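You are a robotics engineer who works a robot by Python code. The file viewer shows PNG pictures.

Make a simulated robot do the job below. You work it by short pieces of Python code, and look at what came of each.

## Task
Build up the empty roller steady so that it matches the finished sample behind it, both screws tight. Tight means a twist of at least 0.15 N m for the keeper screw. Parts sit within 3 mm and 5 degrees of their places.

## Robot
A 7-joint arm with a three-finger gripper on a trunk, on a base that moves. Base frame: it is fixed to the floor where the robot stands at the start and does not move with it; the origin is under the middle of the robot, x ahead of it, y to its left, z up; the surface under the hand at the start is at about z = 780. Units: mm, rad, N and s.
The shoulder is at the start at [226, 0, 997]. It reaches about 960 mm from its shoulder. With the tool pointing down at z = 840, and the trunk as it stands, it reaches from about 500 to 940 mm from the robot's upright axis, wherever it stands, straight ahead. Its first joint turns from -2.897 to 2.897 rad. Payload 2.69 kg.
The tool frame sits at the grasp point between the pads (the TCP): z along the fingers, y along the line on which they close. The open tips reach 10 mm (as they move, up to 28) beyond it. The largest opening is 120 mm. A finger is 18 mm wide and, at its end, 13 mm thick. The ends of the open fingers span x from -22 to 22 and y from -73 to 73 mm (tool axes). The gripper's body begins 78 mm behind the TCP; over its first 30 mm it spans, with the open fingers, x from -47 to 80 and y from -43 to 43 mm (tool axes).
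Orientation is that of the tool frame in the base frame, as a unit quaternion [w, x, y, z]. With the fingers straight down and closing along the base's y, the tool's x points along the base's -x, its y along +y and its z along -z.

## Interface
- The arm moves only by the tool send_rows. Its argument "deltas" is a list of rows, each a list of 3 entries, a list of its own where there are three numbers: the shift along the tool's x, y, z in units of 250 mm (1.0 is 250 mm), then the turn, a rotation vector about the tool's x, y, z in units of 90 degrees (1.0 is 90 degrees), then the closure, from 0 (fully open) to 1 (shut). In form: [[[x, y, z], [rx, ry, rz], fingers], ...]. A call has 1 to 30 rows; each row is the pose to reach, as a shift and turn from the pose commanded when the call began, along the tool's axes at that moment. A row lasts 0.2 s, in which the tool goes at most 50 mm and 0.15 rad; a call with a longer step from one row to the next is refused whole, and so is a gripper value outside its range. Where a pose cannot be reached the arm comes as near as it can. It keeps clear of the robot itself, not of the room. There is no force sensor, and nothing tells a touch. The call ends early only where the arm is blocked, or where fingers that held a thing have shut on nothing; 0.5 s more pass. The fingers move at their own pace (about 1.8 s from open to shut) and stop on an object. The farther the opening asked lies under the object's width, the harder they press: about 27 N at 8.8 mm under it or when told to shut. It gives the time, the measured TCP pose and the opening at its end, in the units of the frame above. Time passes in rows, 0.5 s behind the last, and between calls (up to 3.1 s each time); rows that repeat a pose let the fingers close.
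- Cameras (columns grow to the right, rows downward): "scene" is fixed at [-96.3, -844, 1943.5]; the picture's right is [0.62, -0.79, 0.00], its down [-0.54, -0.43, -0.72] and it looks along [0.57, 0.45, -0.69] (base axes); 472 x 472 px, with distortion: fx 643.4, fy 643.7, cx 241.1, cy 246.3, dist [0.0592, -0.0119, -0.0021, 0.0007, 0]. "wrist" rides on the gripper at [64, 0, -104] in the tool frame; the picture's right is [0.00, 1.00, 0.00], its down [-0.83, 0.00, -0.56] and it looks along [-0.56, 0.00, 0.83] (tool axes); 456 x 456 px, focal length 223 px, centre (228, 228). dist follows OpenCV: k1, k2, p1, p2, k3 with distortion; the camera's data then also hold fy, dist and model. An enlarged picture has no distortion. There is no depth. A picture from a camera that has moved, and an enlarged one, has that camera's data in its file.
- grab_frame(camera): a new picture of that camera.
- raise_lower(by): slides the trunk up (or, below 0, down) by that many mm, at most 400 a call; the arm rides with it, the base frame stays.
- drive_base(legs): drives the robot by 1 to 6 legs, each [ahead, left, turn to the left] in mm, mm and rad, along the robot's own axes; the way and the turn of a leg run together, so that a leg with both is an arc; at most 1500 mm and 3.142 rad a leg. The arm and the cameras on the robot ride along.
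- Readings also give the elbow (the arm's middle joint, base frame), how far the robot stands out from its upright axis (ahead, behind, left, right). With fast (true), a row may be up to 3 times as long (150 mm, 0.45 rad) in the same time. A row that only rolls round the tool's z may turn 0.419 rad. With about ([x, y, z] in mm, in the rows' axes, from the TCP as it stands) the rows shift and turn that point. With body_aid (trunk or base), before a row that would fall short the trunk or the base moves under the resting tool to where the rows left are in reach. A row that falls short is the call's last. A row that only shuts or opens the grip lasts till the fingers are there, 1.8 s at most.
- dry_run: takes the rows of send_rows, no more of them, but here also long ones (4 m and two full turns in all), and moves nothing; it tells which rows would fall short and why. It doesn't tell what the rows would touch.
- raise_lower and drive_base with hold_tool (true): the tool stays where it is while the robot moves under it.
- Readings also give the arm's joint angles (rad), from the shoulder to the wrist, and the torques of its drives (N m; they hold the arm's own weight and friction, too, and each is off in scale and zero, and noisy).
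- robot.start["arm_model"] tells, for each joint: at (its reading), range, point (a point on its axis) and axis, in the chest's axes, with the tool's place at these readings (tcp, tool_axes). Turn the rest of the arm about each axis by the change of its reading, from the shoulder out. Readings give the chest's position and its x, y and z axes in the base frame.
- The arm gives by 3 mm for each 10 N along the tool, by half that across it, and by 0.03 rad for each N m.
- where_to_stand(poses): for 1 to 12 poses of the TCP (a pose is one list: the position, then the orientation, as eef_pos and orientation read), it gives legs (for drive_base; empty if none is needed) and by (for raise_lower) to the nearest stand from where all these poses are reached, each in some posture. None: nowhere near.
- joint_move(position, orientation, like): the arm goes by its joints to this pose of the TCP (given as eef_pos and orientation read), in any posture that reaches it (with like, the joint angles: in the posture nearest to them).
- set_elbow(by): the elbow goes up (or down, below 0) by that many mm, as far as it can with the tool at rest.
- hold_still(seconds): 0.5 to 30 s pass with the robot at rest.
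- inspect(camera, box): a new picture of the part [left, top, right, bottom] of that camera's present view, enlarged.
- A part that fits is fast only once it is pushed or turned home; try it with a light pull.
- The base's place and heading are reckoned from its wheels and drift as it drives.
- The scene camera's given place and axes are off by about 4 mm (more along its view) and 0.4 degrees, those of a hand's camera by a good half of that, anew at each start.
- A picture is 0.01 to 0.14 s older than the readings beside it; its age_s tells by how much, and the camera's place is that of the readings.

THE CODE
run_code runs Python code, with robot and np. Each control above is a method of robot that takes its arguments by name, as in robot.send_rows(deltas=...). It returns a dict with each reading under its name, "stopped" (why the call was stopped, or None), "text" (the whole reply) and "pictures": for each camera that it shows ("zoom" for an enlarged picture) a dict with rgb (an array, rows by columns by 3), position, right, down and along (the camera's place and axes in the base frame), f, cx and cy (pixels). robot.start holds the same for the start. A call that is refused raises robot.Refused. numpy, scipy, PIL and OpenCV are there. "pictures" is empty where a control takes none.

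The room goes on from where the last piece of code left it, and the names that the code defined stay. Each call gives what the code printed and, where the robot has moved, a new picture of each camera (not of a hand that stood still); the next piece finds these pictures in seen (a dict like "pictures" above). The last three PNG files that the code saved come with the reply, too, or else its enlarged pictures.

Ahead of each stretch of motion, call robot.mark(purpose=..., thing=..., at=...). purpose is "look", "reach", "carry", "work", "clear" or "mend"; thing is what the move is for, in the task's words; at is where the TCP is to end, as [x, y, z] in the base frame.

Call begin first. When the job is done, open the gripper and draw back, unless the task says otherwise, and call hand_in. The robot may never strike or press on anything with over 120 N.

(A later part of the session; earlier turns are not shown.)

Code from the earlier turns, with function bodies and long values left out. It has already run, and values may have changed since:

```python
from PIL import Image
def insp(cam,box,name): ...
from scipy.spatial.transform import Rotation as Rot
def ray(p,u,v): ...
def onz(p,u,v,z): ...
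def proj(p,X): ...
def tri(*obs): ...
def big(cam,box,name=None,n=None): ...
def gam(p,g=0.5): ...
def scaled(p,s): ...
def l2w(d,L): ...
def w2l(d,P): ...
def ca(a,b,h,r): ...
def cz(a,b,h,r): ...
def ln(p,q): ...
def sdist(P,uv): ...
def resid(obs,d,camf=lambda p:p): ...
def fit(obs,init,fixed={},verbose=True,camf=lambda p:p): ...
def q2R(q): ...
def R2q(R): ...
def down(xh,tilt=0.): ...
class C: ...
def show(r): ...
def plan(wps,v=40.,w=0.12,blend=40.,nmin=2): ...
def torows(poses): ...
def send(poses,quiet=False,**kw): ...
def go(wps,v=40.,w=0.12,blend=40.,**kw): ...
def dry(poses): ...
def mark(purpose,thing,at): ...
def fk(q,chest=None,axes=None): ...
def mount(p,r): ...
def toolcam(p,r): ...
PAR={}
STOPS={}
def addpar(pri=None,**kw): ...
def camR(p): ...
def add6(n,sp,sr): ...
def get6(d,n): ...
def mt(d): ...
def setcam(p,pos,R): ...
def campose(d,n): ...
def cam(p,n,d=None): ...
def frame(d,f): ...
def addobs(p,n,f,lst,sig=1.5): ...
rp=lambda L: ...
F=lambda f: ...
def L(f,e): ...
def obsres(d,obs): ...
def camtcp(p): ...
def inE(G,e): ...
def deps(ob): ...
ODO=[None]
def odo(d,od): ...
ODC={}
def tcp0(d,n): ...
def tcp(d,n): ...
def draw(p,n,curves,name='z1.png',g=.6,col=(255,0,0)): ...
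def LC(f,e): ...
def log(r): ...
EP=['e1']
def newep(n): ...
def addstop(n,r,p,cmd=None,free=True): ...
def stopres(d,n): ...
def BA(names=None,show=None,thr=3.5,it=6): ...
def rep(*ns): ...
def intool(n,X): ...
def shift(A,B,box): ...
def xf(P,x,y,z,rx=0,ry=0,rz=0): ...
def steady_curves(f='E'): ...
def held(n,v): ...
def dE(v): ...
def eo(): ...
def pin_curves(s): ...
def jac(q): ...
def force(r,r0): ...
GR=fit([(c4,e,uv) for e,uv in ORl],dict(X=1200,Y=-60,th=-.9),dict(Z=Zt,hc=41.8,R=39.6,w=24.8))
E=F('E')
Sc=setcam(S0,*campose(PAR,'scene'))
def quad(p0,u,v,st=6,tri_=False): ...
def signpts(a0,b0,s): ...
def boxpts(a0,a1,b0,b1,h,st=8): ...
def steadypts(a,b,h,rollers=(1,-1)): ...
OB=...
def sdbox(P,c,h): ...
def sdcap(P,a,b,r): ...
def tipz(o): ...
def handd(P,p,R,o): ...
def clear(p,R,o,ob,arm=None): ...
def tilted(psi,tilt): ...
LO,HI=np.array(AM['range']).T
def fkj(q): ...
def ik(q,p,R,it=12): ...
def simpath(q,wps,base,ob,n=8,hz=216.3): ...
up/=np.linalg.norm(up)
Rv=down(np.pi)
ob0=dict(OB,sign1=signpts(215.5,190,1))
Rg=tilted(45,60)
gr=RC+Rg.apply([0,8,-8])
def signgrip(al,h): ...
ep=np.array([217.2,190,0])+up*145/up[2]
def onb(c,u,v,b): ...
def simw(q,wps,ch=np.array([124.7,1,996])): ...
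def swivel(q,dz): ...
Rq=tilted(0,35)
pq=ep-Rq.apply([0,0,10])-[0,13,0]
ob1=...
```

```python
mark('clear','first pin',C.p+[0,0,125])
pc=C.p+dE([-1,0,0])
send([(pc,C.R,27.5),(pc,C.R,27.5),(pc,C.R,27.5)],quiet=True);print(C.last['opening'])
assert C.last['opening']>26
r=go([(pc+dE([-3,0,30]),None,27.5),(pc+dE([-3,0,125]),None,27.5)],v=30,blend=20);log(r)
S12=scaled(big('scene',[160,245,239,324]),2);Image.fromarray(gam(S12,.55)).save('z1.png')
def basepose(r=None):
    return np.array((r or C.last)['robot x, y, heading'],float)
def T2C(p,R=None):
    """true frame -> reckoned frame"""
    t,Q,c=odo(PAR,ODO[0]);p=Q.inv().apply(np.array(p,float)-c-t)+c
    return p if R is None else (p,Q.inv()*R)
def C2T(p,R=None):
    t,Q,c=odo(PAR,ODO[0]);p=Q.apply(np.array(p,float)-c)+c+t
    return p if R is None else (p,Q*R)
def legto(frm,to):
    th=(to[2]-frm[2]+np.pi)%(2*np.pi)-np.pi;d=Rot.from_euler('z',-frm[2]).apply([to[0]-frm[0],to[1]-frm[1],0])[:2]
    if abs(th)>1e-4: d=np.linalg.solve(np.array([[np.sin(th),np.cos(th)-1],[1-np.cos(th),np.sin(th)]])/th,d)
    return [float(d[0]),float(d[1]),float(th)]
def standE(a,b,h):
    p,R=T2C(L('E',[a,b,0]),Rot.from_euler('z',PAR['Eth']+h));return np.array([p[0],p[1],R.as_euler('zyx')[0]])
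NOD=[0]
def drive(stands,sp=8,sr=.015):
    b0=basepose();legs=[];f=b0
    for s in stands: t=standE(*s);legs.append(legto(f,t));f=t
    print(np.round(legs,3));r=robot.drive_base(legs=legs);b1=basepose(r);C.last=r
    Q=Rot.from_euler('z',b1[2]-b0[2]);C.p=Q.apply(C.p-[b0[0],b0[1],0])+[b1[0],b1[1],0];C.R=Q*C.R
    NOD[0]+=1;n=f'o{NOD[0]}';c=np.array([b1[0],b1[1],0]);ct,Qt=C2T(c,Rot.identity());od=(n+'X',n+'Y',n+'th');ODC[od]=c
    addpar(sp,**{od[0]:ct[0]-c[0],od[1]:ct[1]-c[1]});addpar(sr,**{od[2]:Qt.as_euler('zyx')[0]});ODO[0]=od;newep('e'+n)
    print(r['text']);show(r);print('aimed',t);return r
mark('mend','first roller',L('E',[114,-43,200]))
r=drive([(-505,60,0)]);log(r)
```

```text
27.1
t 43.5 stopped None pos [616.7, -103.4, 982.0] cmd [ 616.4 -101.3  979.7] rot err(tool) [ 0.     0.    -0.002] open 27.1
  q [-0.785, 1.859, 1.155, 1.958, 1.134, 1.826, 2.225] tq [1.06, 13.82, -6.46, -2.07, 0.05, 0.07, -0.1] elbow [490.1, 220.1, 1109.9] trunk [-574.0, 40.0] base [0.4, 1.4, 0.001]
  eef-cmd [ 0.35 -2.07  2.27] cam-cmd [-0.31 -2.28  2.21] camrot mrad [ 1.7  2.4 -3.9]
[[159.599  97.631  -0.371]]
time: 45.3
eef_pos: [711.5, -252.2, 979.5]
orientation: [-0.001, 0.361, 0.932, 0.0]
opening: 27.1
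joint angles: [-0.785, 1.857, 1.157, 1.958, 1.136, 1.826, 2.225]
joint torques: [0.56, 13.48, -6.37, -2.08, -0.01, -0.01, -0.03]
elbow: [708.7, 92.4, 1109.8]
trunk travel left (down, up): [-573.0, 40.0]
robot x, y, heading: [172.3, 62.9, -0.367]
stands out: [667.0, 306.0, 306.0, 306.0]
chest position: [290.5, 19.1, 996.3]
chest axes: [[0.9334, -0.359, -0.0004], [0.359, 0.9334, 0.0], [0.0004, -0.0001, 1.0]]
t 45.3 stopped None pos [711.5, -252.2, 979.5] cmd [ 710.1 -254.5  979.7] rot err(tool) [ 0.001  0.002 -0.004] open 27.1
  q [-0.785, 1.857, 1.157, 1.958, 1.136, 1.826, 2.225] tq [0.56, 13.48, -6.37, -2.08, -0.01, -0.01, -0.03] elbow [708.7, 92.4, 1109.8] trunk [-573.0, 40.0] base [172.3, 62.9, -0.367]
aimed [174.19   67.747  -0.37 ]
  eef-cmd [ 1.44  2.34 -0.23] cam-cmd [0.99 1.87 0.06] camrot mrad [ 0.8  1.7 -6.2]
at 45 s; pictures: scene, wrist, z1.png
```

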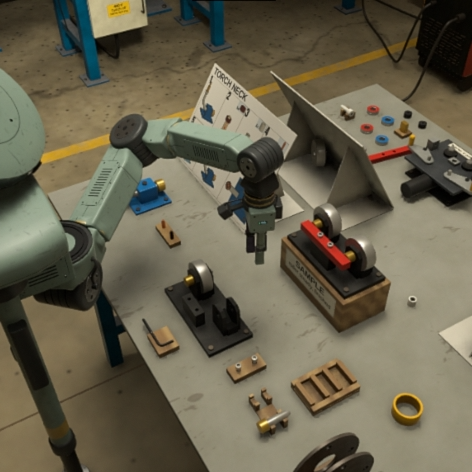

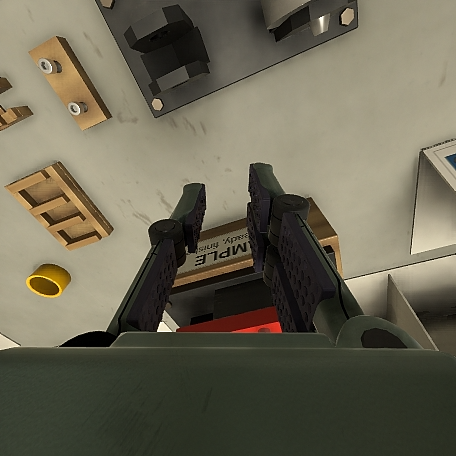

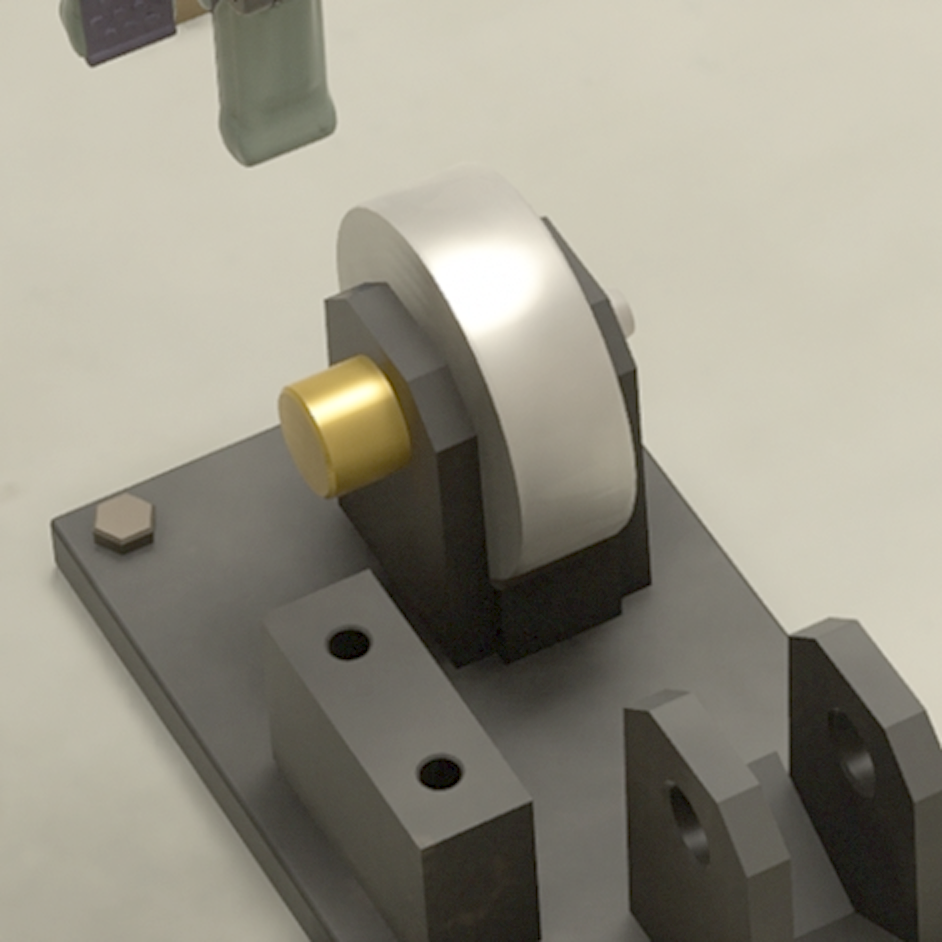

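```python
def newep(n): EP[0]=n;addpar(3.0,**{n+'_'+c:0 for c in 'xyz'})
newep(EP[0])
r12=C.last;W12=big('wrist',[20,0,380,150]);addstop('w12',r12,W12)
draw(W12,'w12',steady_curves()[:1]+[LC('B','sp,0,st'),LC('B','-sp,0,st')],g=.55)
W12b=big('wrist',[290,130,456,345]);Image.fromarray(gam(W12b,.6)).save('z2.png')
```

```text
at 45 s; pictures: z2.png
```

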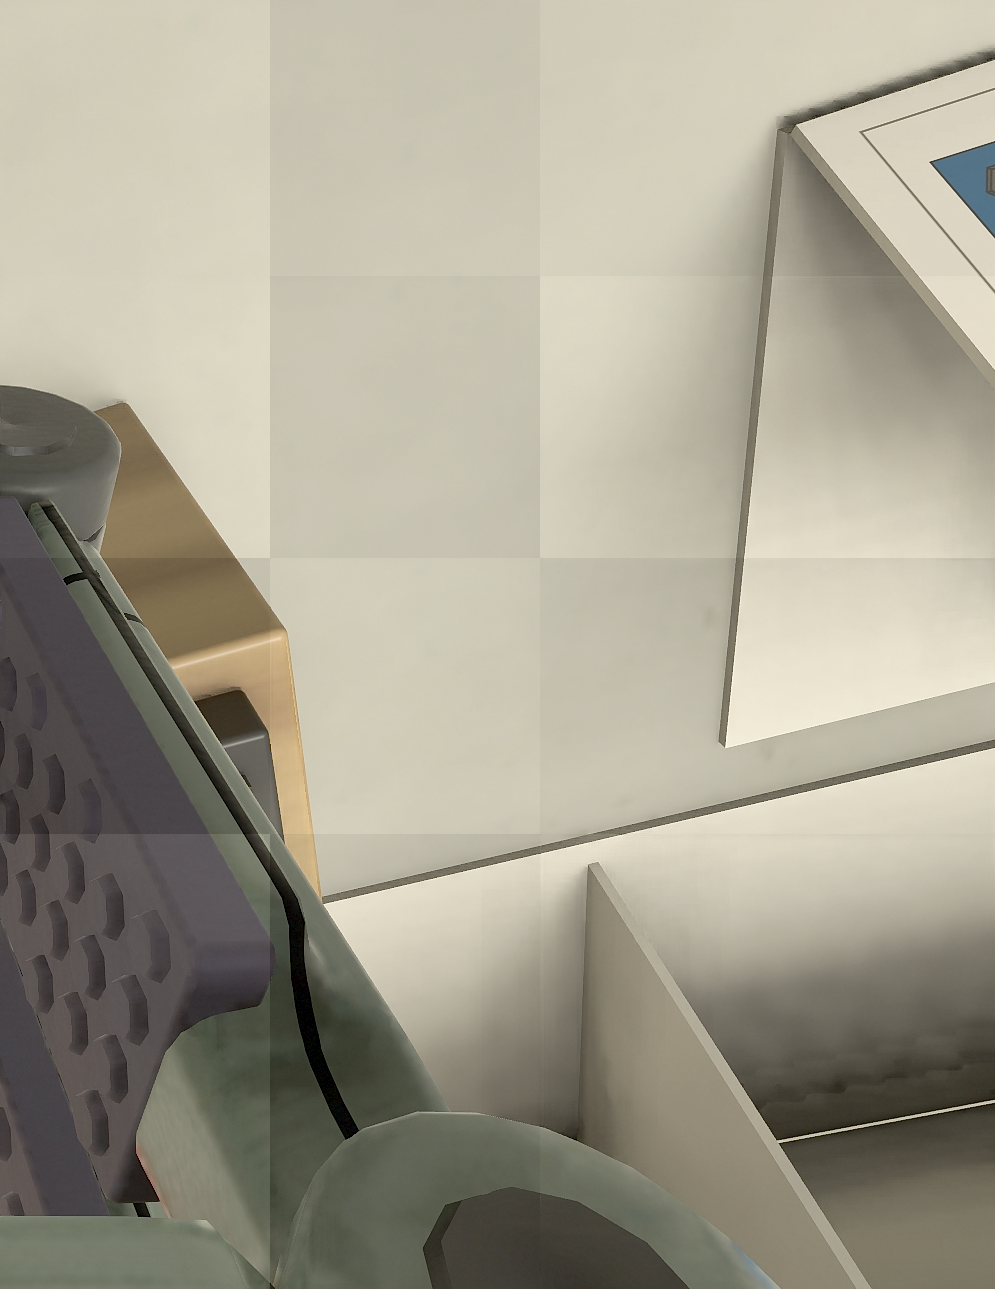

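View /workdir/runs/start0/z1.png

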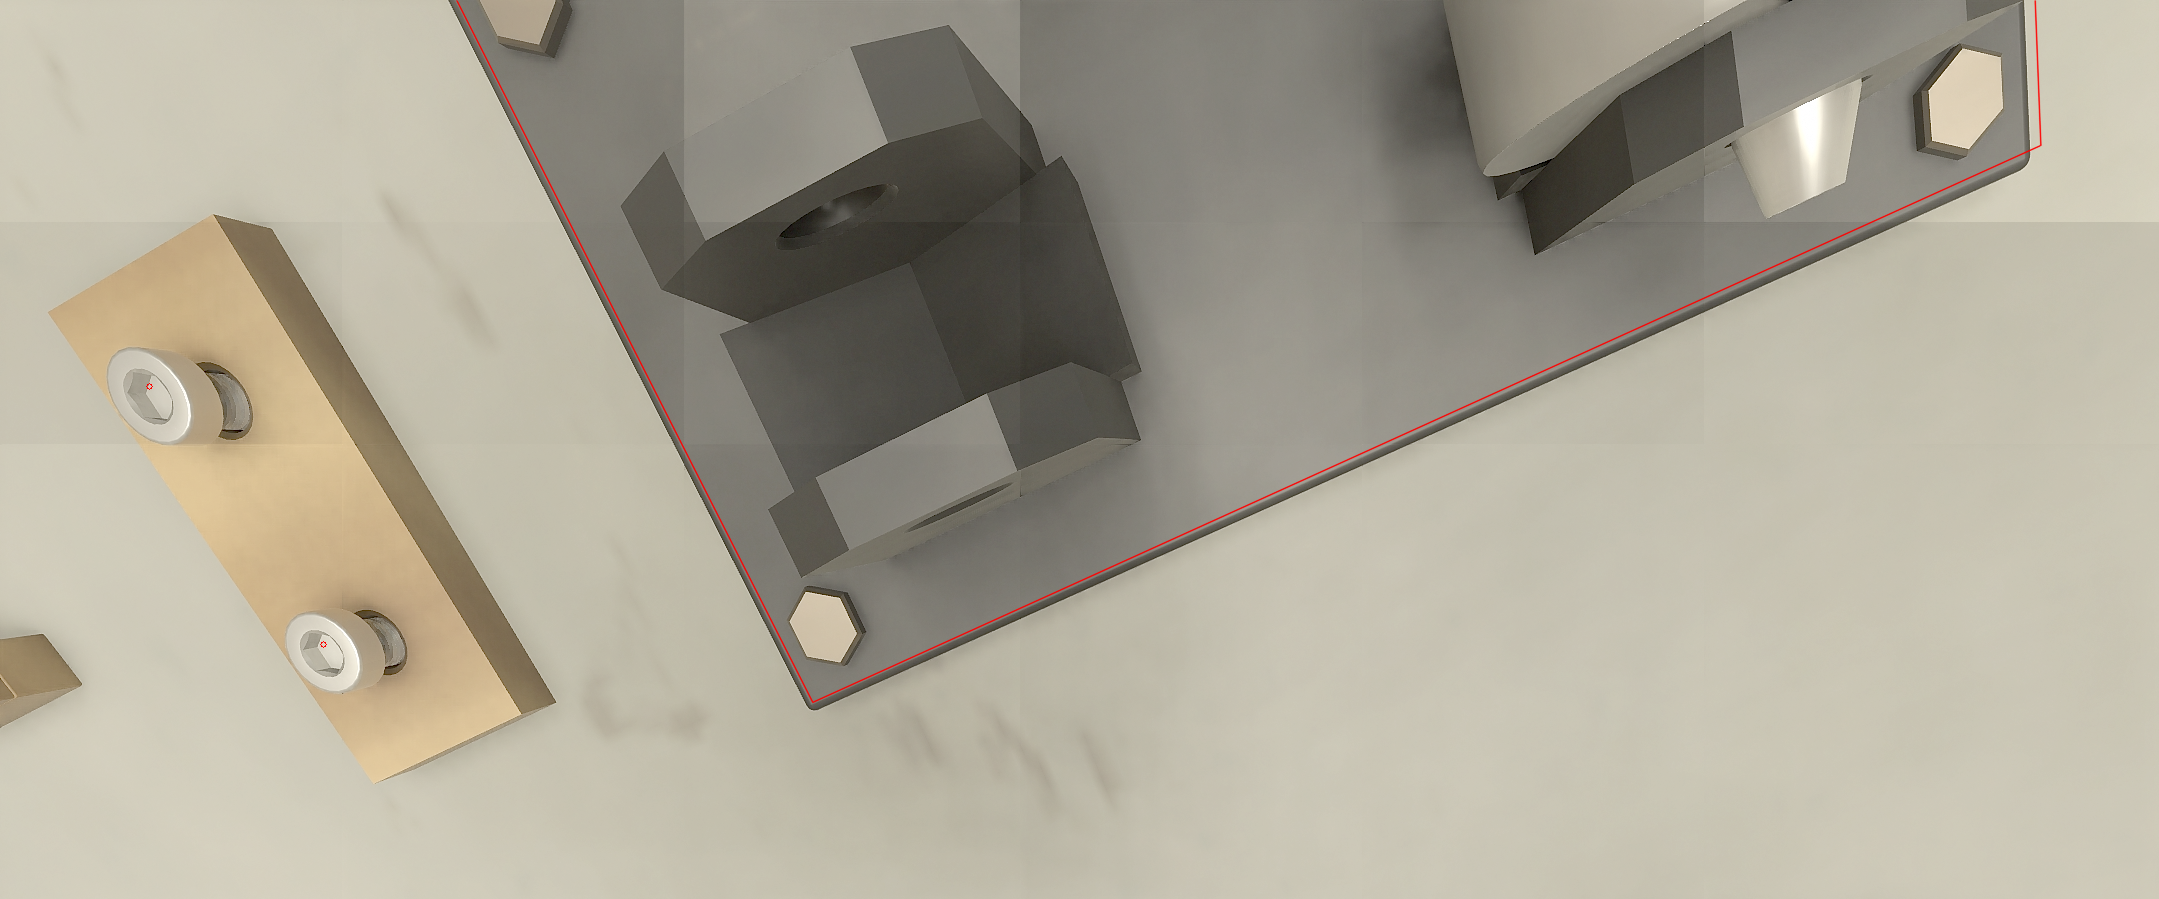

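```python
addobs(W12,'w12','E',[('ba,-bb,bh',(824,627)),('ba,bb,bh',(1966,99)),('c1,-rb-cw,cs',(620,206)),('c2,-rb-cw,cs',(661,290)),('c1,-rb+ct,ch',(850,47)),('c2,-rb+ct,ch',(888,143)),('c1,-rb+cw,cs',(948,25)),('c3,-rb-ct,ch',(816,478)),('c4,-rb-ct,ch',(850,549)),('c3,-rb+ct,ch',(986,394)),('c4,-rb+ct,ch',(1017,471)),('c4,rb-cb,ph',(1534,255)),('c4,rb-ct,ch',(1743,126))])
addobs(W12,'w12','B',[('-sp,0,st',(148,396)),('sp,0,st',(322,652)),('-sa,-sw,sk',(48,313)),('-sa,sw,sk',(214,214)),('sa,sw,sk',(521,715)),('sa,sw,0',(556,703)),('sa,-sw,sk',(374,783))])
addobs(W12b,'w12','S',[('-wa,wb,0',(125,401)),('-wa,wb,wh',(287,632))],2.5)
BA(show='o1X o1Y o1th eo1_ mt_ Z EX EY Eth');rep('w12');E=F('E')
cw_=cam(W12b,'w12')
for n,(u,v,z) in dict(s1near=(778,128,0),s1far=(719,742,0),gus2=(592,865,3)).items(): print(n,w2l(E,onz(cw_,u,v,PAR['Z']+z)))
def RE(): return Rot.from_euler('z',PAR['Eth'])
def cE(p,R,o=None):
    """pose in the steady's frame -> waypoint to command"""
    P,Q=T2C(L('E',p),RE()*R);return (P-eo(),Q,o)
def nowE():
    P,Q=C2T(C.p+eo(),C.R);return w2l(F('E'),P)[0],RE().inv()*Q
def baseE():
    b=basepose();P,Q=C2T([b[0],b[1],0],Rot.from_euler('z',b[2]));e=w2l(F('E'),P)[0];return (e[0],e[1],Q.as_euler('zyx')[0]-PAR['Eth'])
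def check(wps,ob,q=None):
    p,R=nowE();return simpath(np.array(C.last['joint angles']) if q is None else q,[(p,R,C.last['opening'])]+list(wps),baseE(),ob,hz=C.last['chest position'][2]-PAR['Z'])
print(nowE()[0],baseE())
mark('mend','first roller',cE(pq,Rq)[0])
r=robot.set_elbow(by=50);C.last=r;show(r)
wps=[(pq+[-90,-60,45],tilted(0,22),0),(pq+[0,-22,0],Rq,0)]
check(wps,ob0);dry([cE(*w) for w in wps]+[cE(pq+[0,105,0],Rq,0)])
```

```text
mt_x=-0.21(0.30), mt_y=0.64(0.19), mt_z=0.41(1.35), mt_rx=-0.0027(0.0009), mt_ry=0.0019(0.0009), mt_rz=-0.0053(0.0010), Z=779.57(1.36), EX=623.37(0.33), EY=-170.61(0.29), Eth=-0.3696(0.0010), o1X=-0.68(0.87), o1Y=1.75(1.12), o1th=0.0007(0.0017), eo1_x=1.13(0.80), eo1_y=2.01(0.80), eo1_z=0.32(0.60) rms 0.77
w12 fit-cmd [0.719 4.203 0.333] fit-eef [-0.723  1.863  0.567] rot mrad [ 0.51   1.586 -6.042]
s1near [[216.782 190.382   0.   ]]
s1far [[406.768 190.391   0.   ]]
gus2 [[444.322 154.579   3.   ]]
[110.296 -42.829 200.486] (np.float64(-506.22799360486704), np.float64(56.17216305104944), np.float64(0.0033496049820460616))
t 46.1 stopped None pos [711.4, -252.1, 979.9] cmd [ 710.1 -254.5  979.7] rot err(tool) [-0.     0.004 -0.003] open 27.1
  q [-0.848, 2.012, 1.246, 1.957, 1.038, 1.681, 2.304] tq [0.28, 11.55, -6.45, -3.29, -0.02, -0.06, -0.03] elbow [685.2, 105.0, 1159.6] trunk [-573.0, 40.0] base [173.1, 69.3, -0.373]
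[204. 117. 198.] q [-1.23  1.91  1.23  1.99  1.41  1.46  2.28] err 0.0 elb [-138.  365.  349.] [(79, 'pair/sample'), (79, 'single/sample'), (89, 'elbow/torch'), (95, 'pair/sign1'), (102, 'upper/torch')]
[294. 155. 153.] q [-1.2   1.8   1.39  1.92  1.73  1.22  2.33] err 0.0 elb [-125.  375.  303.] [(12, 'pair/sign1'), (35, 'single/sign1'), (44, 'elbow/torch'), (57, 'upper/torch'), (64, 'body/sign1')]
every row is in reach
at 46 s; pictures: scene, wrist
```

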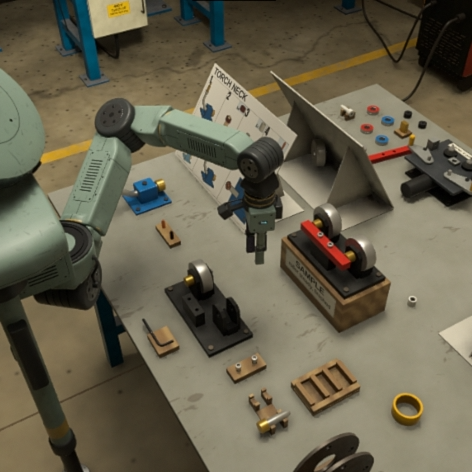

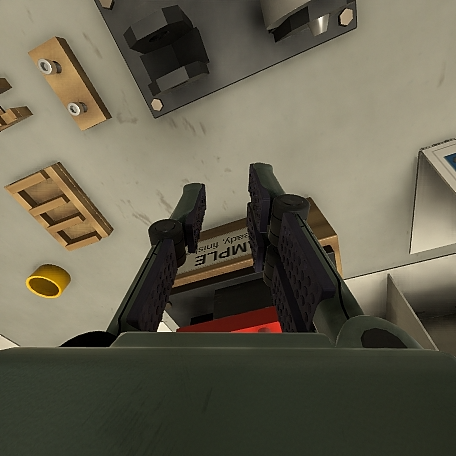

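```python
def goE(wps,**kw): r=go([cE(*w) for w in wps],**kw);log(r);return r
mark('mend','sign in the way of the first roller',cE(pq+[0,105,0],Rq)[0])
ps=plan([cE(*w) for w in wps],v=32,w=.11,blend=40)
r=send(ps);log(r);r0_=r
el=w2l(E,C2T(r['elbow']))[0];print('elbow',el)
if el[2]>275:
    r=goE([(pq+[0,45,0],Rq,0)],v=9);print(force(r,r0_))
def sview(box,name='z1.png',s=.6,g=.6):
    p=big('scene',box);p=scaled(p,s) if s!=1 else p;Image.fromarray(gam(p,g)).save(name);return p
S13=sview([150,40,400,250])
```

```text
t 48.7 stopped None pos [952.9, -132.9, 932.8] cmd [ 953.1 -136.7  932.4] rot err(tool) [-0.005  0.004 -0.002] open 0.2
  q [-1.197, 1.728, 1.333, 1.932, 1.766, 1.299, 2.344] tq [1.14, 15.17, -7.83, -0.57, 0.8, -0.85, -0.11] elbow [649.1, 223.4, 1057.4] trunk [-573.0, 40.0] base [173.1, 69.3, -0.373]
  eef-cmd [-0.2   3.79  0.36] cam-cmd [2.08 2.2  0.73] camrot mrad [-2.   1.9 -4.5]
elbow [-119.846  378.364  277.828]
t 51.0 stopped None pos [979.4, -71.4, 931.4] cmd [977.3 -74.2 932.4] rot err(tool) [-0.003  0.004 -0.003] open 0.2
  q [-1.295, 1.696, 1.326, 1.866, 1.728, 1.264, 2.515] tq [0.21, 15.62, -8.33, -0.11, 0.73, -0.77, -0.17] elbow [624.1, 249.5, 1047.3] trunk [-573.0, 40.0] base [173.1, 69.3, -0.373]
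  eef-cmd [ 2.05  2.83 -1.04] cam-cmd [1.76 2.61 0.42] camrot mrad [-2.5  1.1 -3.1]
[ 1.8  0.4 -3.3]
at 51 s; pictures: scene, wrist, z1.png
```

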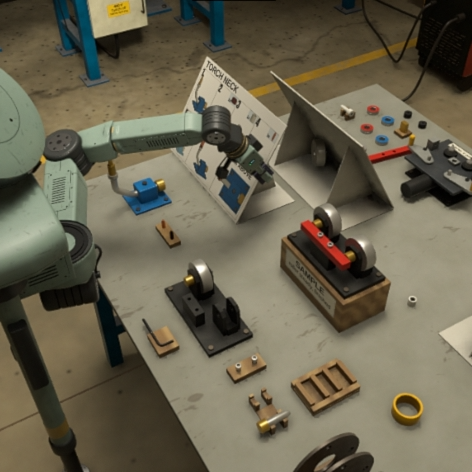

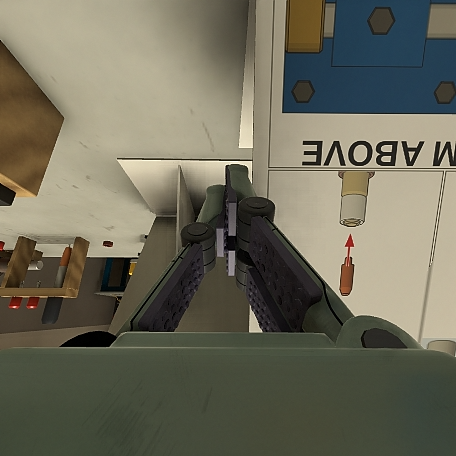

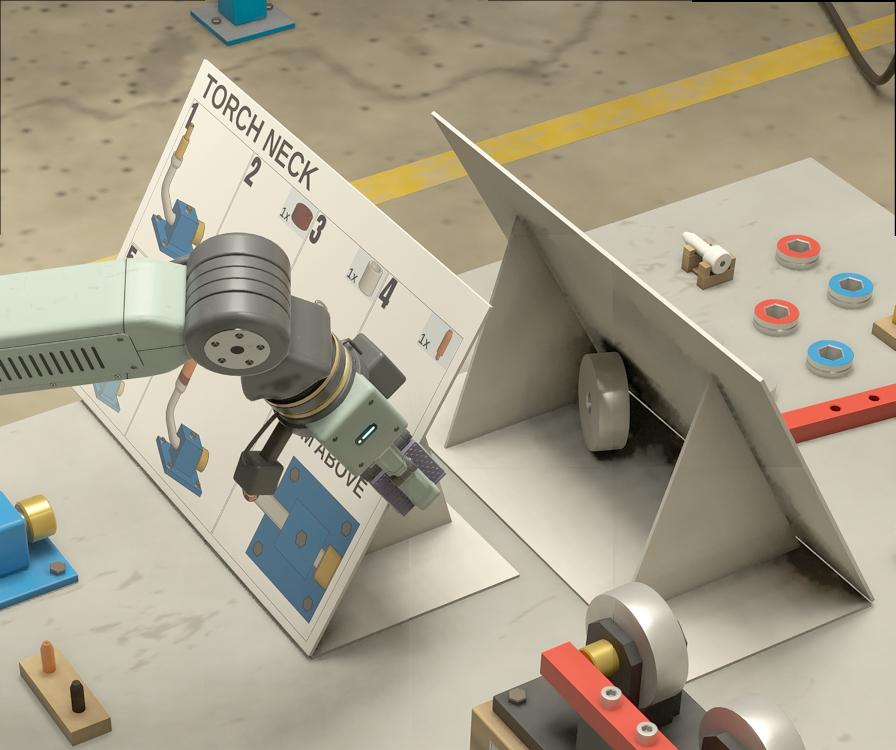

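```python
c=cam(S13,'scene')
print([w2l(E,onz(c,u,v,PAR['Z']+z))[0].round(1) for u,v,z in[(310,658,0),(519,576,0),(205,61,263)]])
r=robot.set_elbow(by=70);C.last=r;show(r)
r=goE([(pq+[0,105,0],Rq,0)],v=10)
S13=sview([150,40,400,250])
ob1=dict(OB,sign1=signpts(215.5,295,1))
wps=[(pq+[10,75,0],Rq,5),([360,222,145],tilted(14,44),30),([440,235,130],tilted(35,58),54),(gr+Rg.apply([0,-10,-85]),Rg,54)]
check(wps,ob1);dry([cE(*w) for w in wps]+[cE(gr,Rg,0)]);
```

```text
[array([218.2, 238.8,  -0. ]), array([408. , 238.2,  -0. ]), array([364.3, 655.7, 263. ])]
t 51.9 stopped None pos [979.7, -71.7, 931.6] cmd [977.3 -74.2 932.4] rot err(tool) [-0.008  0.002 -0.003] open 0.2
  q [-1.328, 1.894, 1.468, 1.864, 1.588, 1.066, 2.494] tq [0.35, 14.84, -8.07, -2.08, 0.52, -0.89, -0.07] elbow [607.4, 244.5, 1113.0] trunk [-573.0, 40.0] base [173.1, 69.3, -0.373]
t 53.7 stopped None pos [1000.2, -15.1, 933.7] cmd [999.1 -18.3 932.4] rot err(tool) [-0.004 -0.    -0.002] open 0.2
  q [-1.388, 1.848, 1.461, 1.775, 1.541, 1.066, 2.669] tq [0.43, 15.95, -7.86, -1.64, 0.62, -0.88, -0.14] elbow [595.3, 260.5, 1096.8] trunk [-573.0, 40.0] base [173.1, 69.3, -0.373]
  eef-cmd [1.14 3.2  1.26] cam-cmd [1.09 1.36 0.32] camrot mrad [-2.3  2.  -3.1]
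[304. 252. 153.] q [-1.33  1.87  1.47  1.78  1.57  1.06  2.59] err 0.0 elb [-166.  386.  325.] [(3, 'pair/sign1'), (17, 'single/sign1'), (55, 'body/sign1'), (94, 'fore/torch'), (99, 'elbow/torch')]
[360 222 145] q [-1.16  1.9   1.59  1.78  1.9   1.03  2.08] err 0.0 elb [-114.  359.  333.] [(16, 'pair/sign1'), (41, 'body/sign1'), (51, 'single/sign1'), (92, 'elbow/torch'), (96, 'camera/sign1')]
[440 235 130] q [-0.86  1.85  1.76  1.55  2.32  1.2   1.59] err 0.0 elb [-31. 304. 309.] [(39, 'single/sign2'), (40, 'pair/sign1'), (42, 'body/sign1'), (71, 'wrist/sample'), (73, 'body/sign2')]
[509. 291.  88.] q [-0.65  1.72  1.85  1.08  2.38  1.14  1.61] err 0.0 elb [ 22. 251. 259.] [(15, 'single/sign2'), (27, 'body/sign2'), (45, 'camera/sign2'), (46, 'pair/sign2'), (48, 'wrist/sign2')]
every row is in reach
at 54 s; pictures: scene, wrist, z1.png
```

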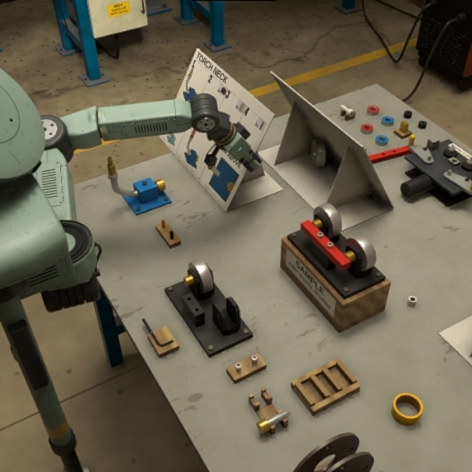

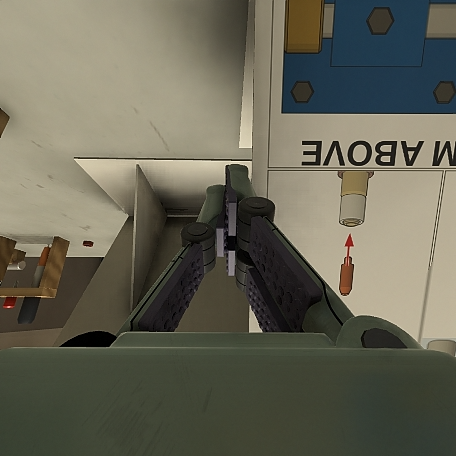

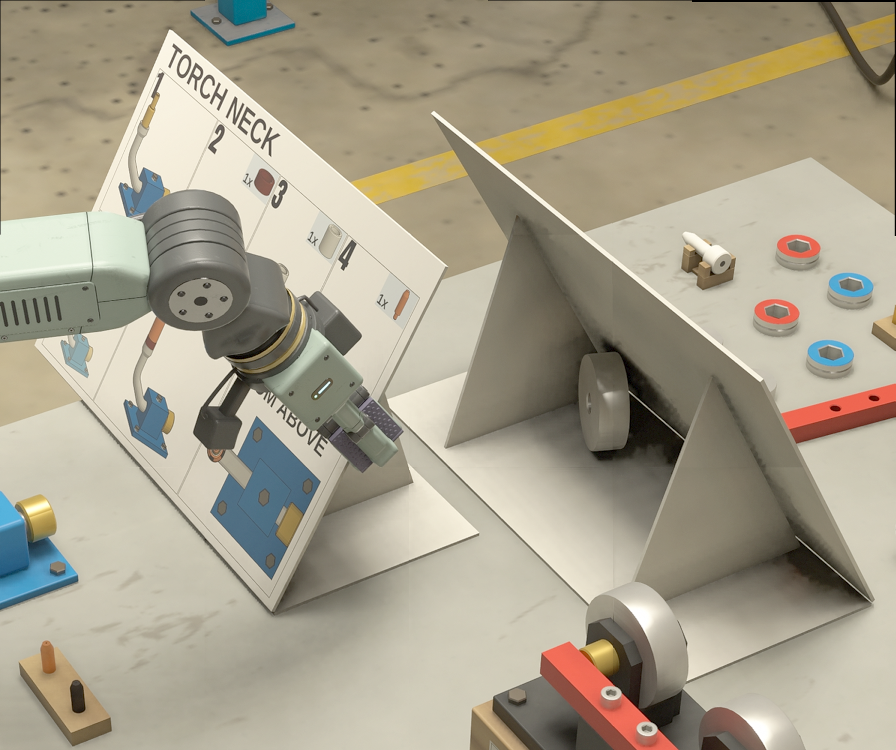

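```python
mark('mend','first roller',cE(gr,Rg)[0])
r=goE(wps,v=24,w=.09,blend=30)
r14=r;W14=big('wrist',[130,90,330,330]);addstop('w14',r14,W14)
W14=scaled(W14,.7)
draw(W14,'w14',[l2w(GR,ca(s*12.4,0,41.8,39.6)) for s in(1,-1)],g=.6)
S14=sview([190,50,400,250],'z2.png')
```

```text
t 57.4 stopped None pos [1202.8, -83.7, 867.4] cmd [1202.1  -87.6  867.5] rot err(tool) [-0.001  0.001  0.002] open 52.9
  q [-0.661, 1.724, 1.859, 1.105, 2.377, 1.145, 1.607] tq [0.39, 24.36, -5.8, -1.78, 1.49, -0.18, -0.06] elbow [734.7, 54.4, 1043.3] trunk [-573.0, 40.0] base [173.1, 69.3, -0.373]
  eef-cmd [ 0.71  3.95 -0.15] cam-cmd [2.51 4.07 0.92] camrot mrad [-1.  -1.1  1.9]
at 57 s; pictures: scene, wrist, z1.png, z2.png
```

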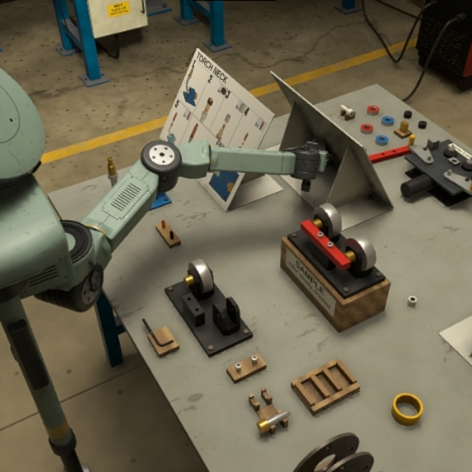

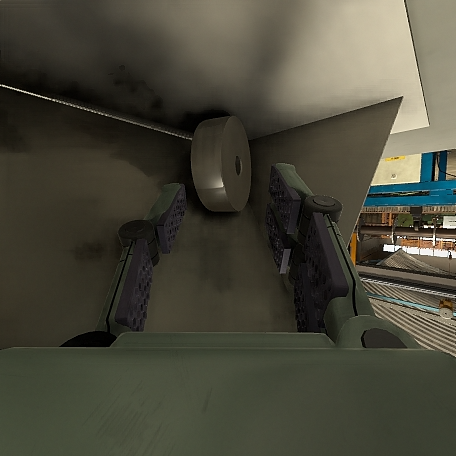

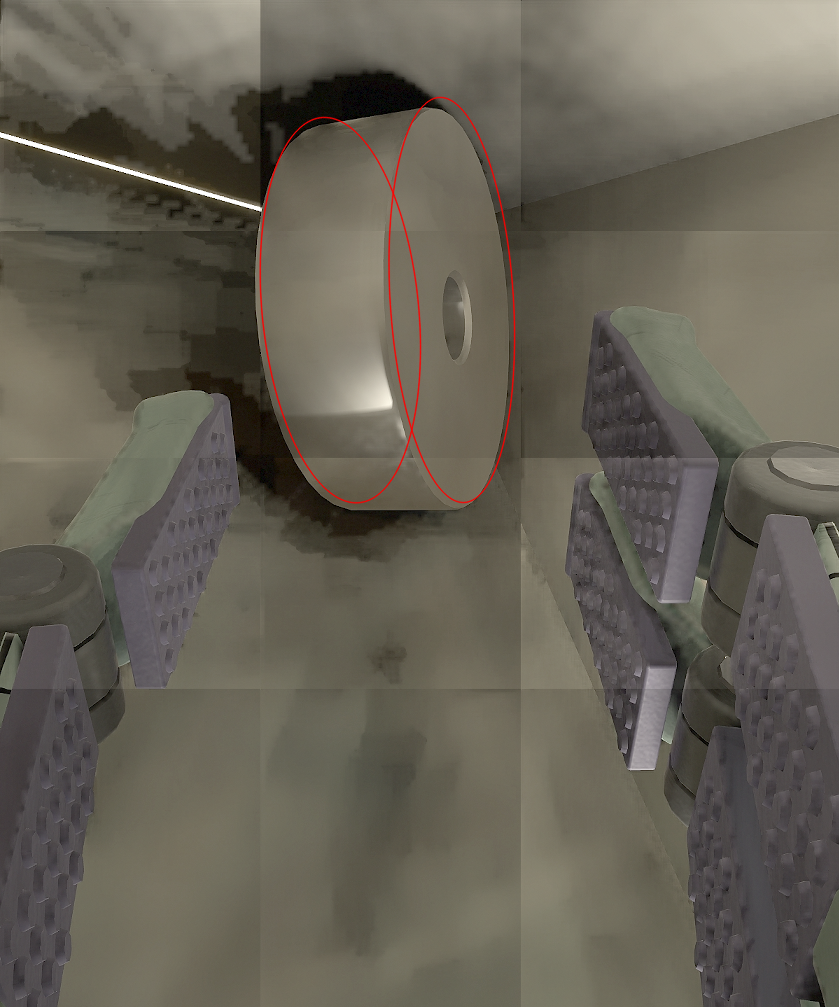

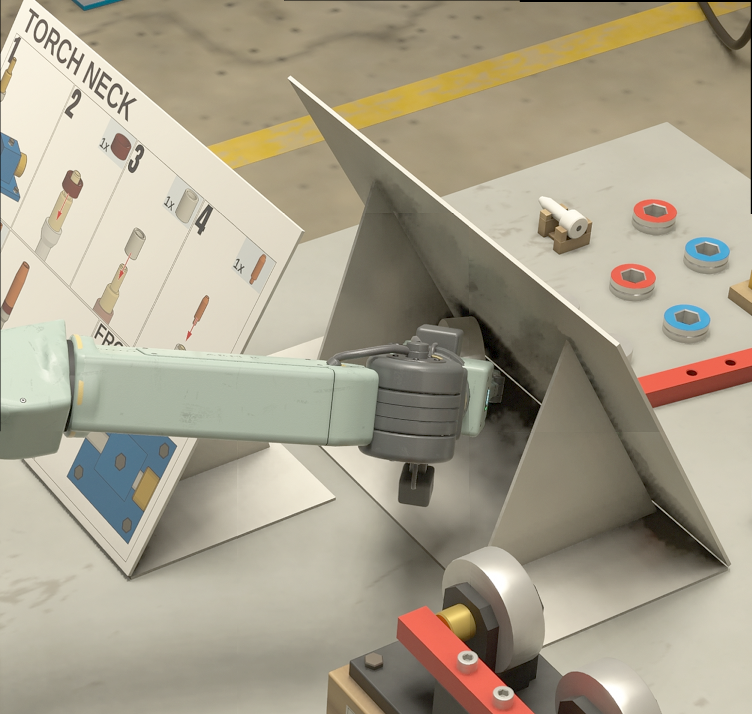

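```python
c=cam(W14,'w14')
GRw=fit([(c,'-w/2,0,hc',(457,316)),(c,'ca(-w/2,0,hc,R)',[(433,108),(490,200),(510,330),(495,470),(384,280),(392,400),(420,470)]),(c,'ca(w/2,0,hc,R)',[(255,290),(270,175),(275,420),(320,495)])],dict(X=GR['X'],Y=GR['Y'],th=GR['th'],hc=42),dict(Z=PAR['Z'],R=39.6,w=24.8))
RC=inE(GRw,'0,0,hc');print(RC,np.degrees(GRw['th']-E['th']),'tcp',w2l(E,tcp(PAR,'w14')[0]),nowE()[0])
RC=RC+nowE()[0]-w2l(E,tcp(PAR,'w14')[0])[0];print(RC)
rpts=np.vstack([w2l(E,l2w(GRw,ca(s*12.4,0,GRw['hc'],rr))) for s in(1,-1) for rr in(39.6,30,20,10)]);rpts+=RC-inE(GRw,'0,0,hc')
for dy in(-5,-3,-1):
    print(dy,[clear(RC+Rg.apply([0,dy,z]),Rg,53,dict(roller=rpts,sign2=OB['sign2']))[:3] for z in(-62,-50,-40)])
```

```text
{'X': 1276.83, 'Y': -49.43, 'th': -0.7749, 'hc': 43.33} rms 1.77 max 2.87
[565.551 349.069  43.33 ] -23.220137017492487 tcp [[507.466 292.492  87.828]] [508.564 290.835  88.3  ]
[566.649 347.412  43.802]
-5 [[(2, 'single/sign2'), (7, 'single/roller'), (13, 'body/sign2')], [(0, 'single/sign2'), (6, 'single/roller'), (10, 'body/sign2')], [(-2, 'single/sign2'), (6, 'single/roller'), (7, 'body/sign2')]]
-3 [[(4, 'single/sign2'), (5, 'single/roller'), (14, 'body/sign2')], [(0, 'single/sign2'), (4, 'single/roller'), (11, 'body/sign2')], [(-2, 'single/sign2'), (4, 'single/roller'), (8, 'body/sign2')]]
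-1 [[(3, 'single/roller'), (4, 'single/sign2'), (16, 'body/sign2')], [(2, 'single/roller'), (2, 'single/sign2'), (12, 'body/sign2')], [(-1, 'single/sign2'), (2, 'single/roller'), (10, 'body/sign2')]]
at 57 s; pictures: none, as the robot has not moved
```

```python
P_=lambda y,z,x=0: RC+Rg.apply([x,y,z])
ps=plan([cE(P_(-1,-70,2),Rg,54),cE(P_(-1,-50,2),Rg,54)],v=10,blend=8)
ps+=[cE(P_(-1+4*s,-50+9*s,2),Rg,53-20*s) for s in np.linspace(0,1,7)[1:]]
r=send(ps);log(r);print(force(r,r14))
def wview(n,box,s=.7,free=True):
    p=big('wrist',box);addstop(n,C.last,p,free=free);return scaled(p,s) if s!=1 else p
W15=wview('w15',[130,90,330,300]);Image.fromarray(gam(W15,.6)).save('z1.png')
```

```text
t 60.3 stopped None pos [1242.4, -63.8, 842.0] cmd [1242.1  -67.9  841.8] rot err(tool) [-0.003  0.003  0.001] open 33.4
  q [-0.572, 1.648, 1.873, 0.836, 2.361, 1.007, 1.709] tq [-0.33, 25.18, -4.03, -2.12, 1.33, -0.01, -0.07] elbow [744.2, 24.8, 1014.1] trunk [-573.0, 40.0] base [173.1, 69.3, -0.373]
  eef-cmd [0.3  4.11 0.18] cam-cmd [1.63 4.63 1.43] camrot mrad [-3.   2.3 -1.5]
[-0.2  1.6 -0.8]
at 60 s; pictures: scene, wrist, z1.png
```

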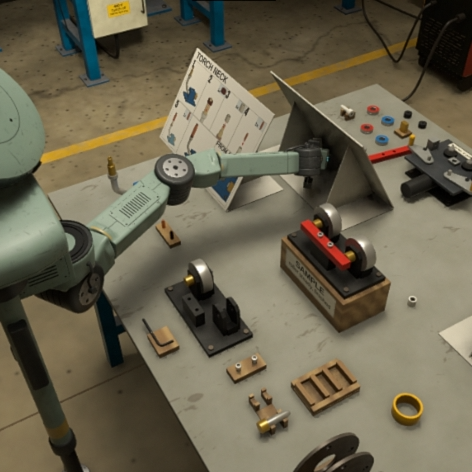

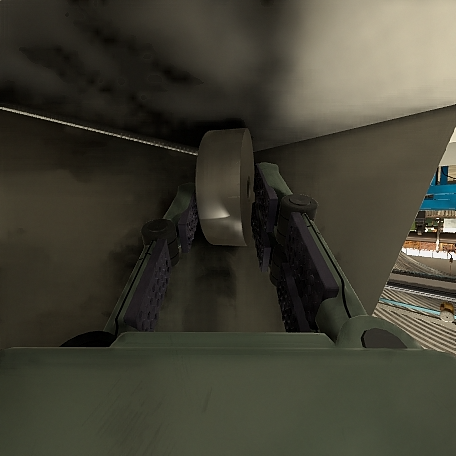

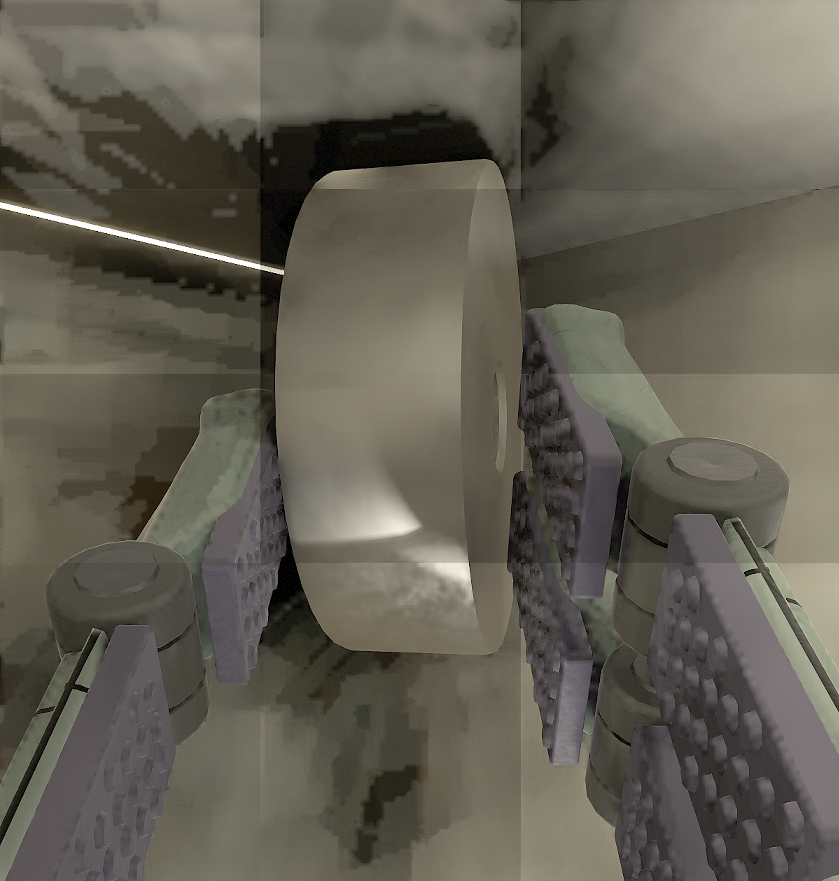

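```python
c=cam(W15,'w15')
GRw=fit([(c,'-w/2,0,hc',(500,415)),(c,'ca(-w/2,0,hc,R)',[(490,159),(470,250),(461,420),(468,580),(488,655),(512,225),(521,350)]),(c,'ca(w/2,0,hc,R)',[(274,400),(290,240),(318,180),(292,570),(325,637)])],dict(X=GR['X'],Y=GR['Y'],th=GR['th'],hc=43),dict(Z=PAR['Z'],R=39.6,w=24.8))
ct=intool('w15',l2w(GRw,[0,0,GRw['hc']])[0]);print(ct,np.degrees(GRw['th']-E['th']),inE(GRw,'0,0,hc'))
p0,_=nowE();tg=p0+Rg.apply([ct[0],ct[1]+2,ct[2]-4])
check([(tg,Rg,33)],ob1)
r15=C.last
r=goE([(p0+Rg.apply([0,ct[1]+2,10]),Rg,33),(tg,Rg,33)],v=6,blend=5);print(force(r,r15))
Wa=scaled(big('wrist',[150,130,306,340]),.6)
r=send([(C.p,C.R,0)]);log(r);print(force(r,r15))
W16=wview('w16',[150,130,306,340],.6);Image.fromarray(np.hstack([gam(Wa,.6),gam(W16,.6)])).save('z1.png')
```

```text
{'X': 1275.8, 'Y': -42.52, 'th': -0.9369, 'hc': 42.7} rms 1.71 max 3.53
[-2.349  3.319 43.349] -32.50181021712179 [562.091 355.138  42.698]
[560. 352.  45.] q [-0.44  1.56  1.85  0.47  2.31  0.85  1.87] err 0.0 elb [ 57. 183. 203.] [(0, 'single/sign2'), (5, 'body/sign2'), (8, 'pair/sign2'), (12, 'pair/table'), (15, 'camera/sign2')]
t 62.4 stopped None pos [1273.2, -44.1, 824.4] cmd [1272.2  -48.8  824.2] rot err(tool) [-0.003  0.004  0.001] open 33.4
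  q [-0.457, 1.569, 1.861, 0.513, 2.311, 0.86, 1.861] tq [0.37, 27.15, -2.24, -1.07, 1.14, -0.53, -0.1] elbow [747.1, -17.3, 986.0] trunk [-573.0, 40.0] base [173.1, 69.3, -0.373]
  eef-cmd [0.99 4.72 0.22] cam-cmd [2.66 4.76 0.76] camrot mrad [-3.7  1.6 -2.3]
[-1.2 -0.8 -1.4]
t 63.2 stopped None pos [1273.0, -44.4, 824.6] cmd [1272.2  -48.8  824.2] rot err(tool) [-0.005  0.003 -0.005] open 25.1
  q [-0.459, 1.569, 1.861, 0.515, 2.311, 0.862, 1.855] tq [0.93, 27.0, -1.9, -0.21, 1.12, -0.73, 0.02] elbow [747.1, -17.3, 986.0] trunk [-573.0, 40.0] base [173.1, 69.3, -0.373]
  eef-cmd [0.79 4.42 0.42] cam-cmd [2.2  5.3  2.26] camrot mrad [-3.   1.5 -6. ]
[-0.8 -1.4 -1.7]
at 63 s; pictures: scene, wrist, z1.png
```

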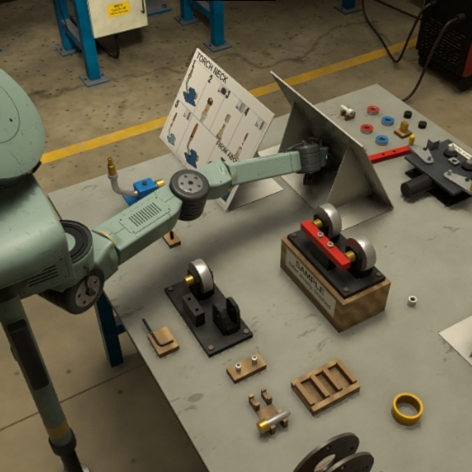

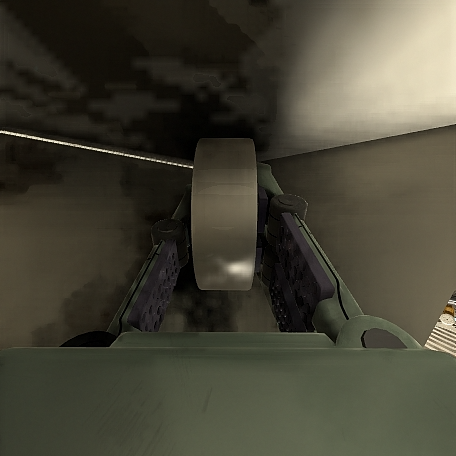

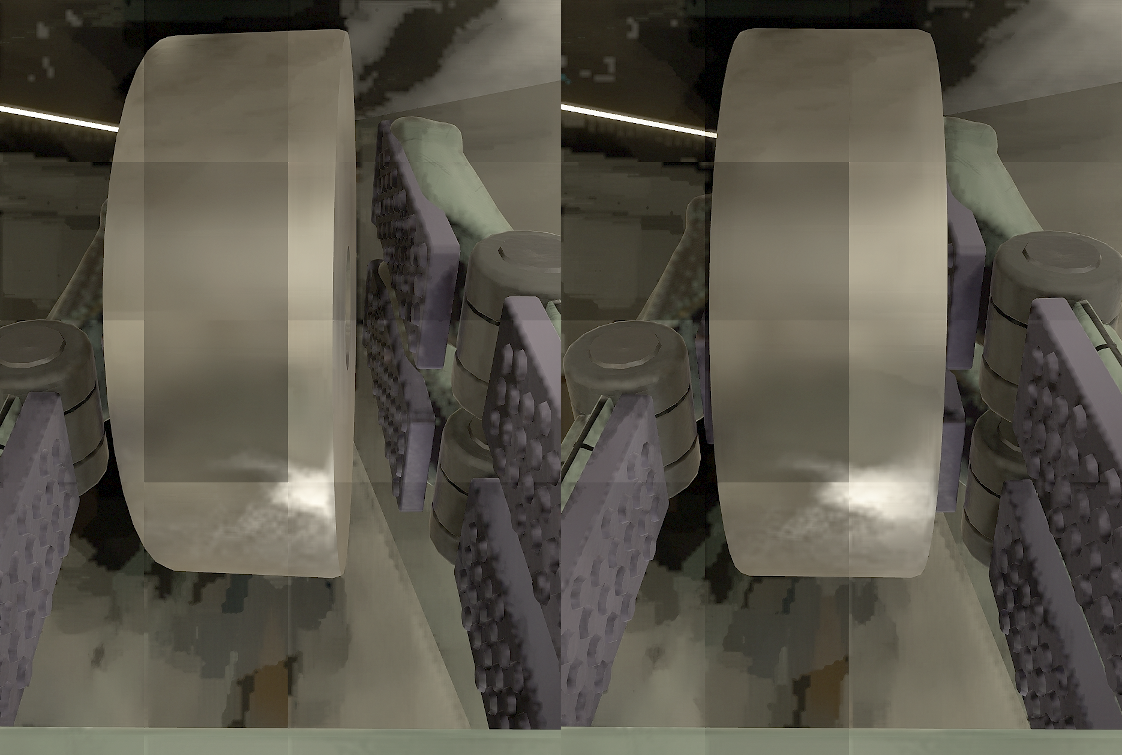

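```python
mark('mend','first roller',cE([135,-40,42],tilted(40,0))[0])
wps=[([520,320,54],Rg,0),([425,215,57],tilted(42,50),0)]
check([(p,R,25) for p,R,o in wps],ob1)
r=goE(wps,v=14,w=.06,blend=20)
W17=wview('w17',[150,130,306,340],.6,free=False);Image.fromarray(np.hstack([gam(W16,.6),gam(W17,.6)])).save('z1.png')
wps=[([250,150,57],tilted(40,15),0),([150,70,55],tilted(40,0),0),([135,-40,52],tilted(40,0),0)]
check([(p,R,25) for p,R,o in wps],ob1);print()
check([(p,R,25) for p,R,o in wps],ob1,swivel(C.last['joint angles'],80));
```

```text
[520 320  54] q [-0.63  1.66  1.89  0.96  2.39  1.04  1.63] err 0.0 elb [ 27. 246. 238.] [(5, 'single/sign2'), (8, 'body/sign2'), (12, 'pair/sign2'), (14, 'pair/table'), (16, 'camera/sign2')]
[425 215  57] q [-0.78  1.77  1.81  1.5   2.25  1.3   1.51] err 0.0 elb [ -7. 287. 279.] [(19, 'pair/sign2'), (21, 'pair/table'), (24, 'wrist/sample'), (28, 'camera/sign2'), (29, 'camera/table')]
t 67.5 stopped None pos [1097.1, -124.8, 838.2] cmd [1096.7 -128.1  836.2] rot err(tool) [-0.007  0.003 -0.   ] open 25.1
  q [-0.792, 1.772, 1.801, 1.518, 2.251, 1.316, 1.508] tq [1.19, 25.92, -10.85, -2.46, 2.87, 0.25, -0.04] elbow [723.0, 98.5, 1057.9] trunk [-573.0, 40.0] base [173.1, 69.3, -0.373]
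  eef-cmd [0.36 3.3  1.95] cam-cmd [1.98 3.94 1.87] camrot mrad [-5.5  0.2 -1.3]
[250 150  57] q [-1.03  1.77  1.55  1.83  1.63  1.52  1.63] err 0.0 elb [-72. 346. 288.] [(22, 'pair/table'), (28, 'single/table'), (29, 'single/sign2'), (33, 'wrist/sample'), (36, 'camera/sample')]
[150  70  55] q [-1.05  1.73  1.47  2.03  1.38  1.59  1.45] err 0.0 elb [-76. 352. 276.] [(25, 'pair/table'), (27, 'single/table'), (36, 'single/sample'), (39, 'body/sample'), (46, 'elbow/torch')]
[135 -40  52] q [-0.8   1.75  1.49  2.04  1.37  1.56  1.19] err 0.0 elb [-12. 291. 284.] [(24, 'pair/table'), (24, 'single/table'), (45, 'pair/steady'), (46, 'body/sample'), (51, 'elbow/torch')]

[250 150  57] q [-0.98  2.13  1.85  1.83  1.34  1.16  1.66] err 0.0 elb [-83. 301. 398.] [(22, 'pair/table'), (28, 'single/table'), (29, 'single/sign2'), (33, 'wrist/sample'), (36, 'camera/sample')]
[150  70  55] q [-1.04  2.13  1.72  2.03  1.11  1.21  1.58] err 0.0 elb [-97. 310. 402.] [(25, 'pair/table'), (27, 'single/table'), (36, 'single/sample'), (39, 'body/sample'), (60, 'pair/steady')]
[135 -40  52] q [-0.78  2.15  1.74  2.04  1.09  1.18  1.33] err 0.0 elb [-43. 251. 408.] [(24, 'pair/table'), (24, 'single/table'), (45, 'pair/steady'), (46, 'body/sample'), (52, 'camera/steady')]
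at 68 s; pictures: scene, wrist, z1.png
```

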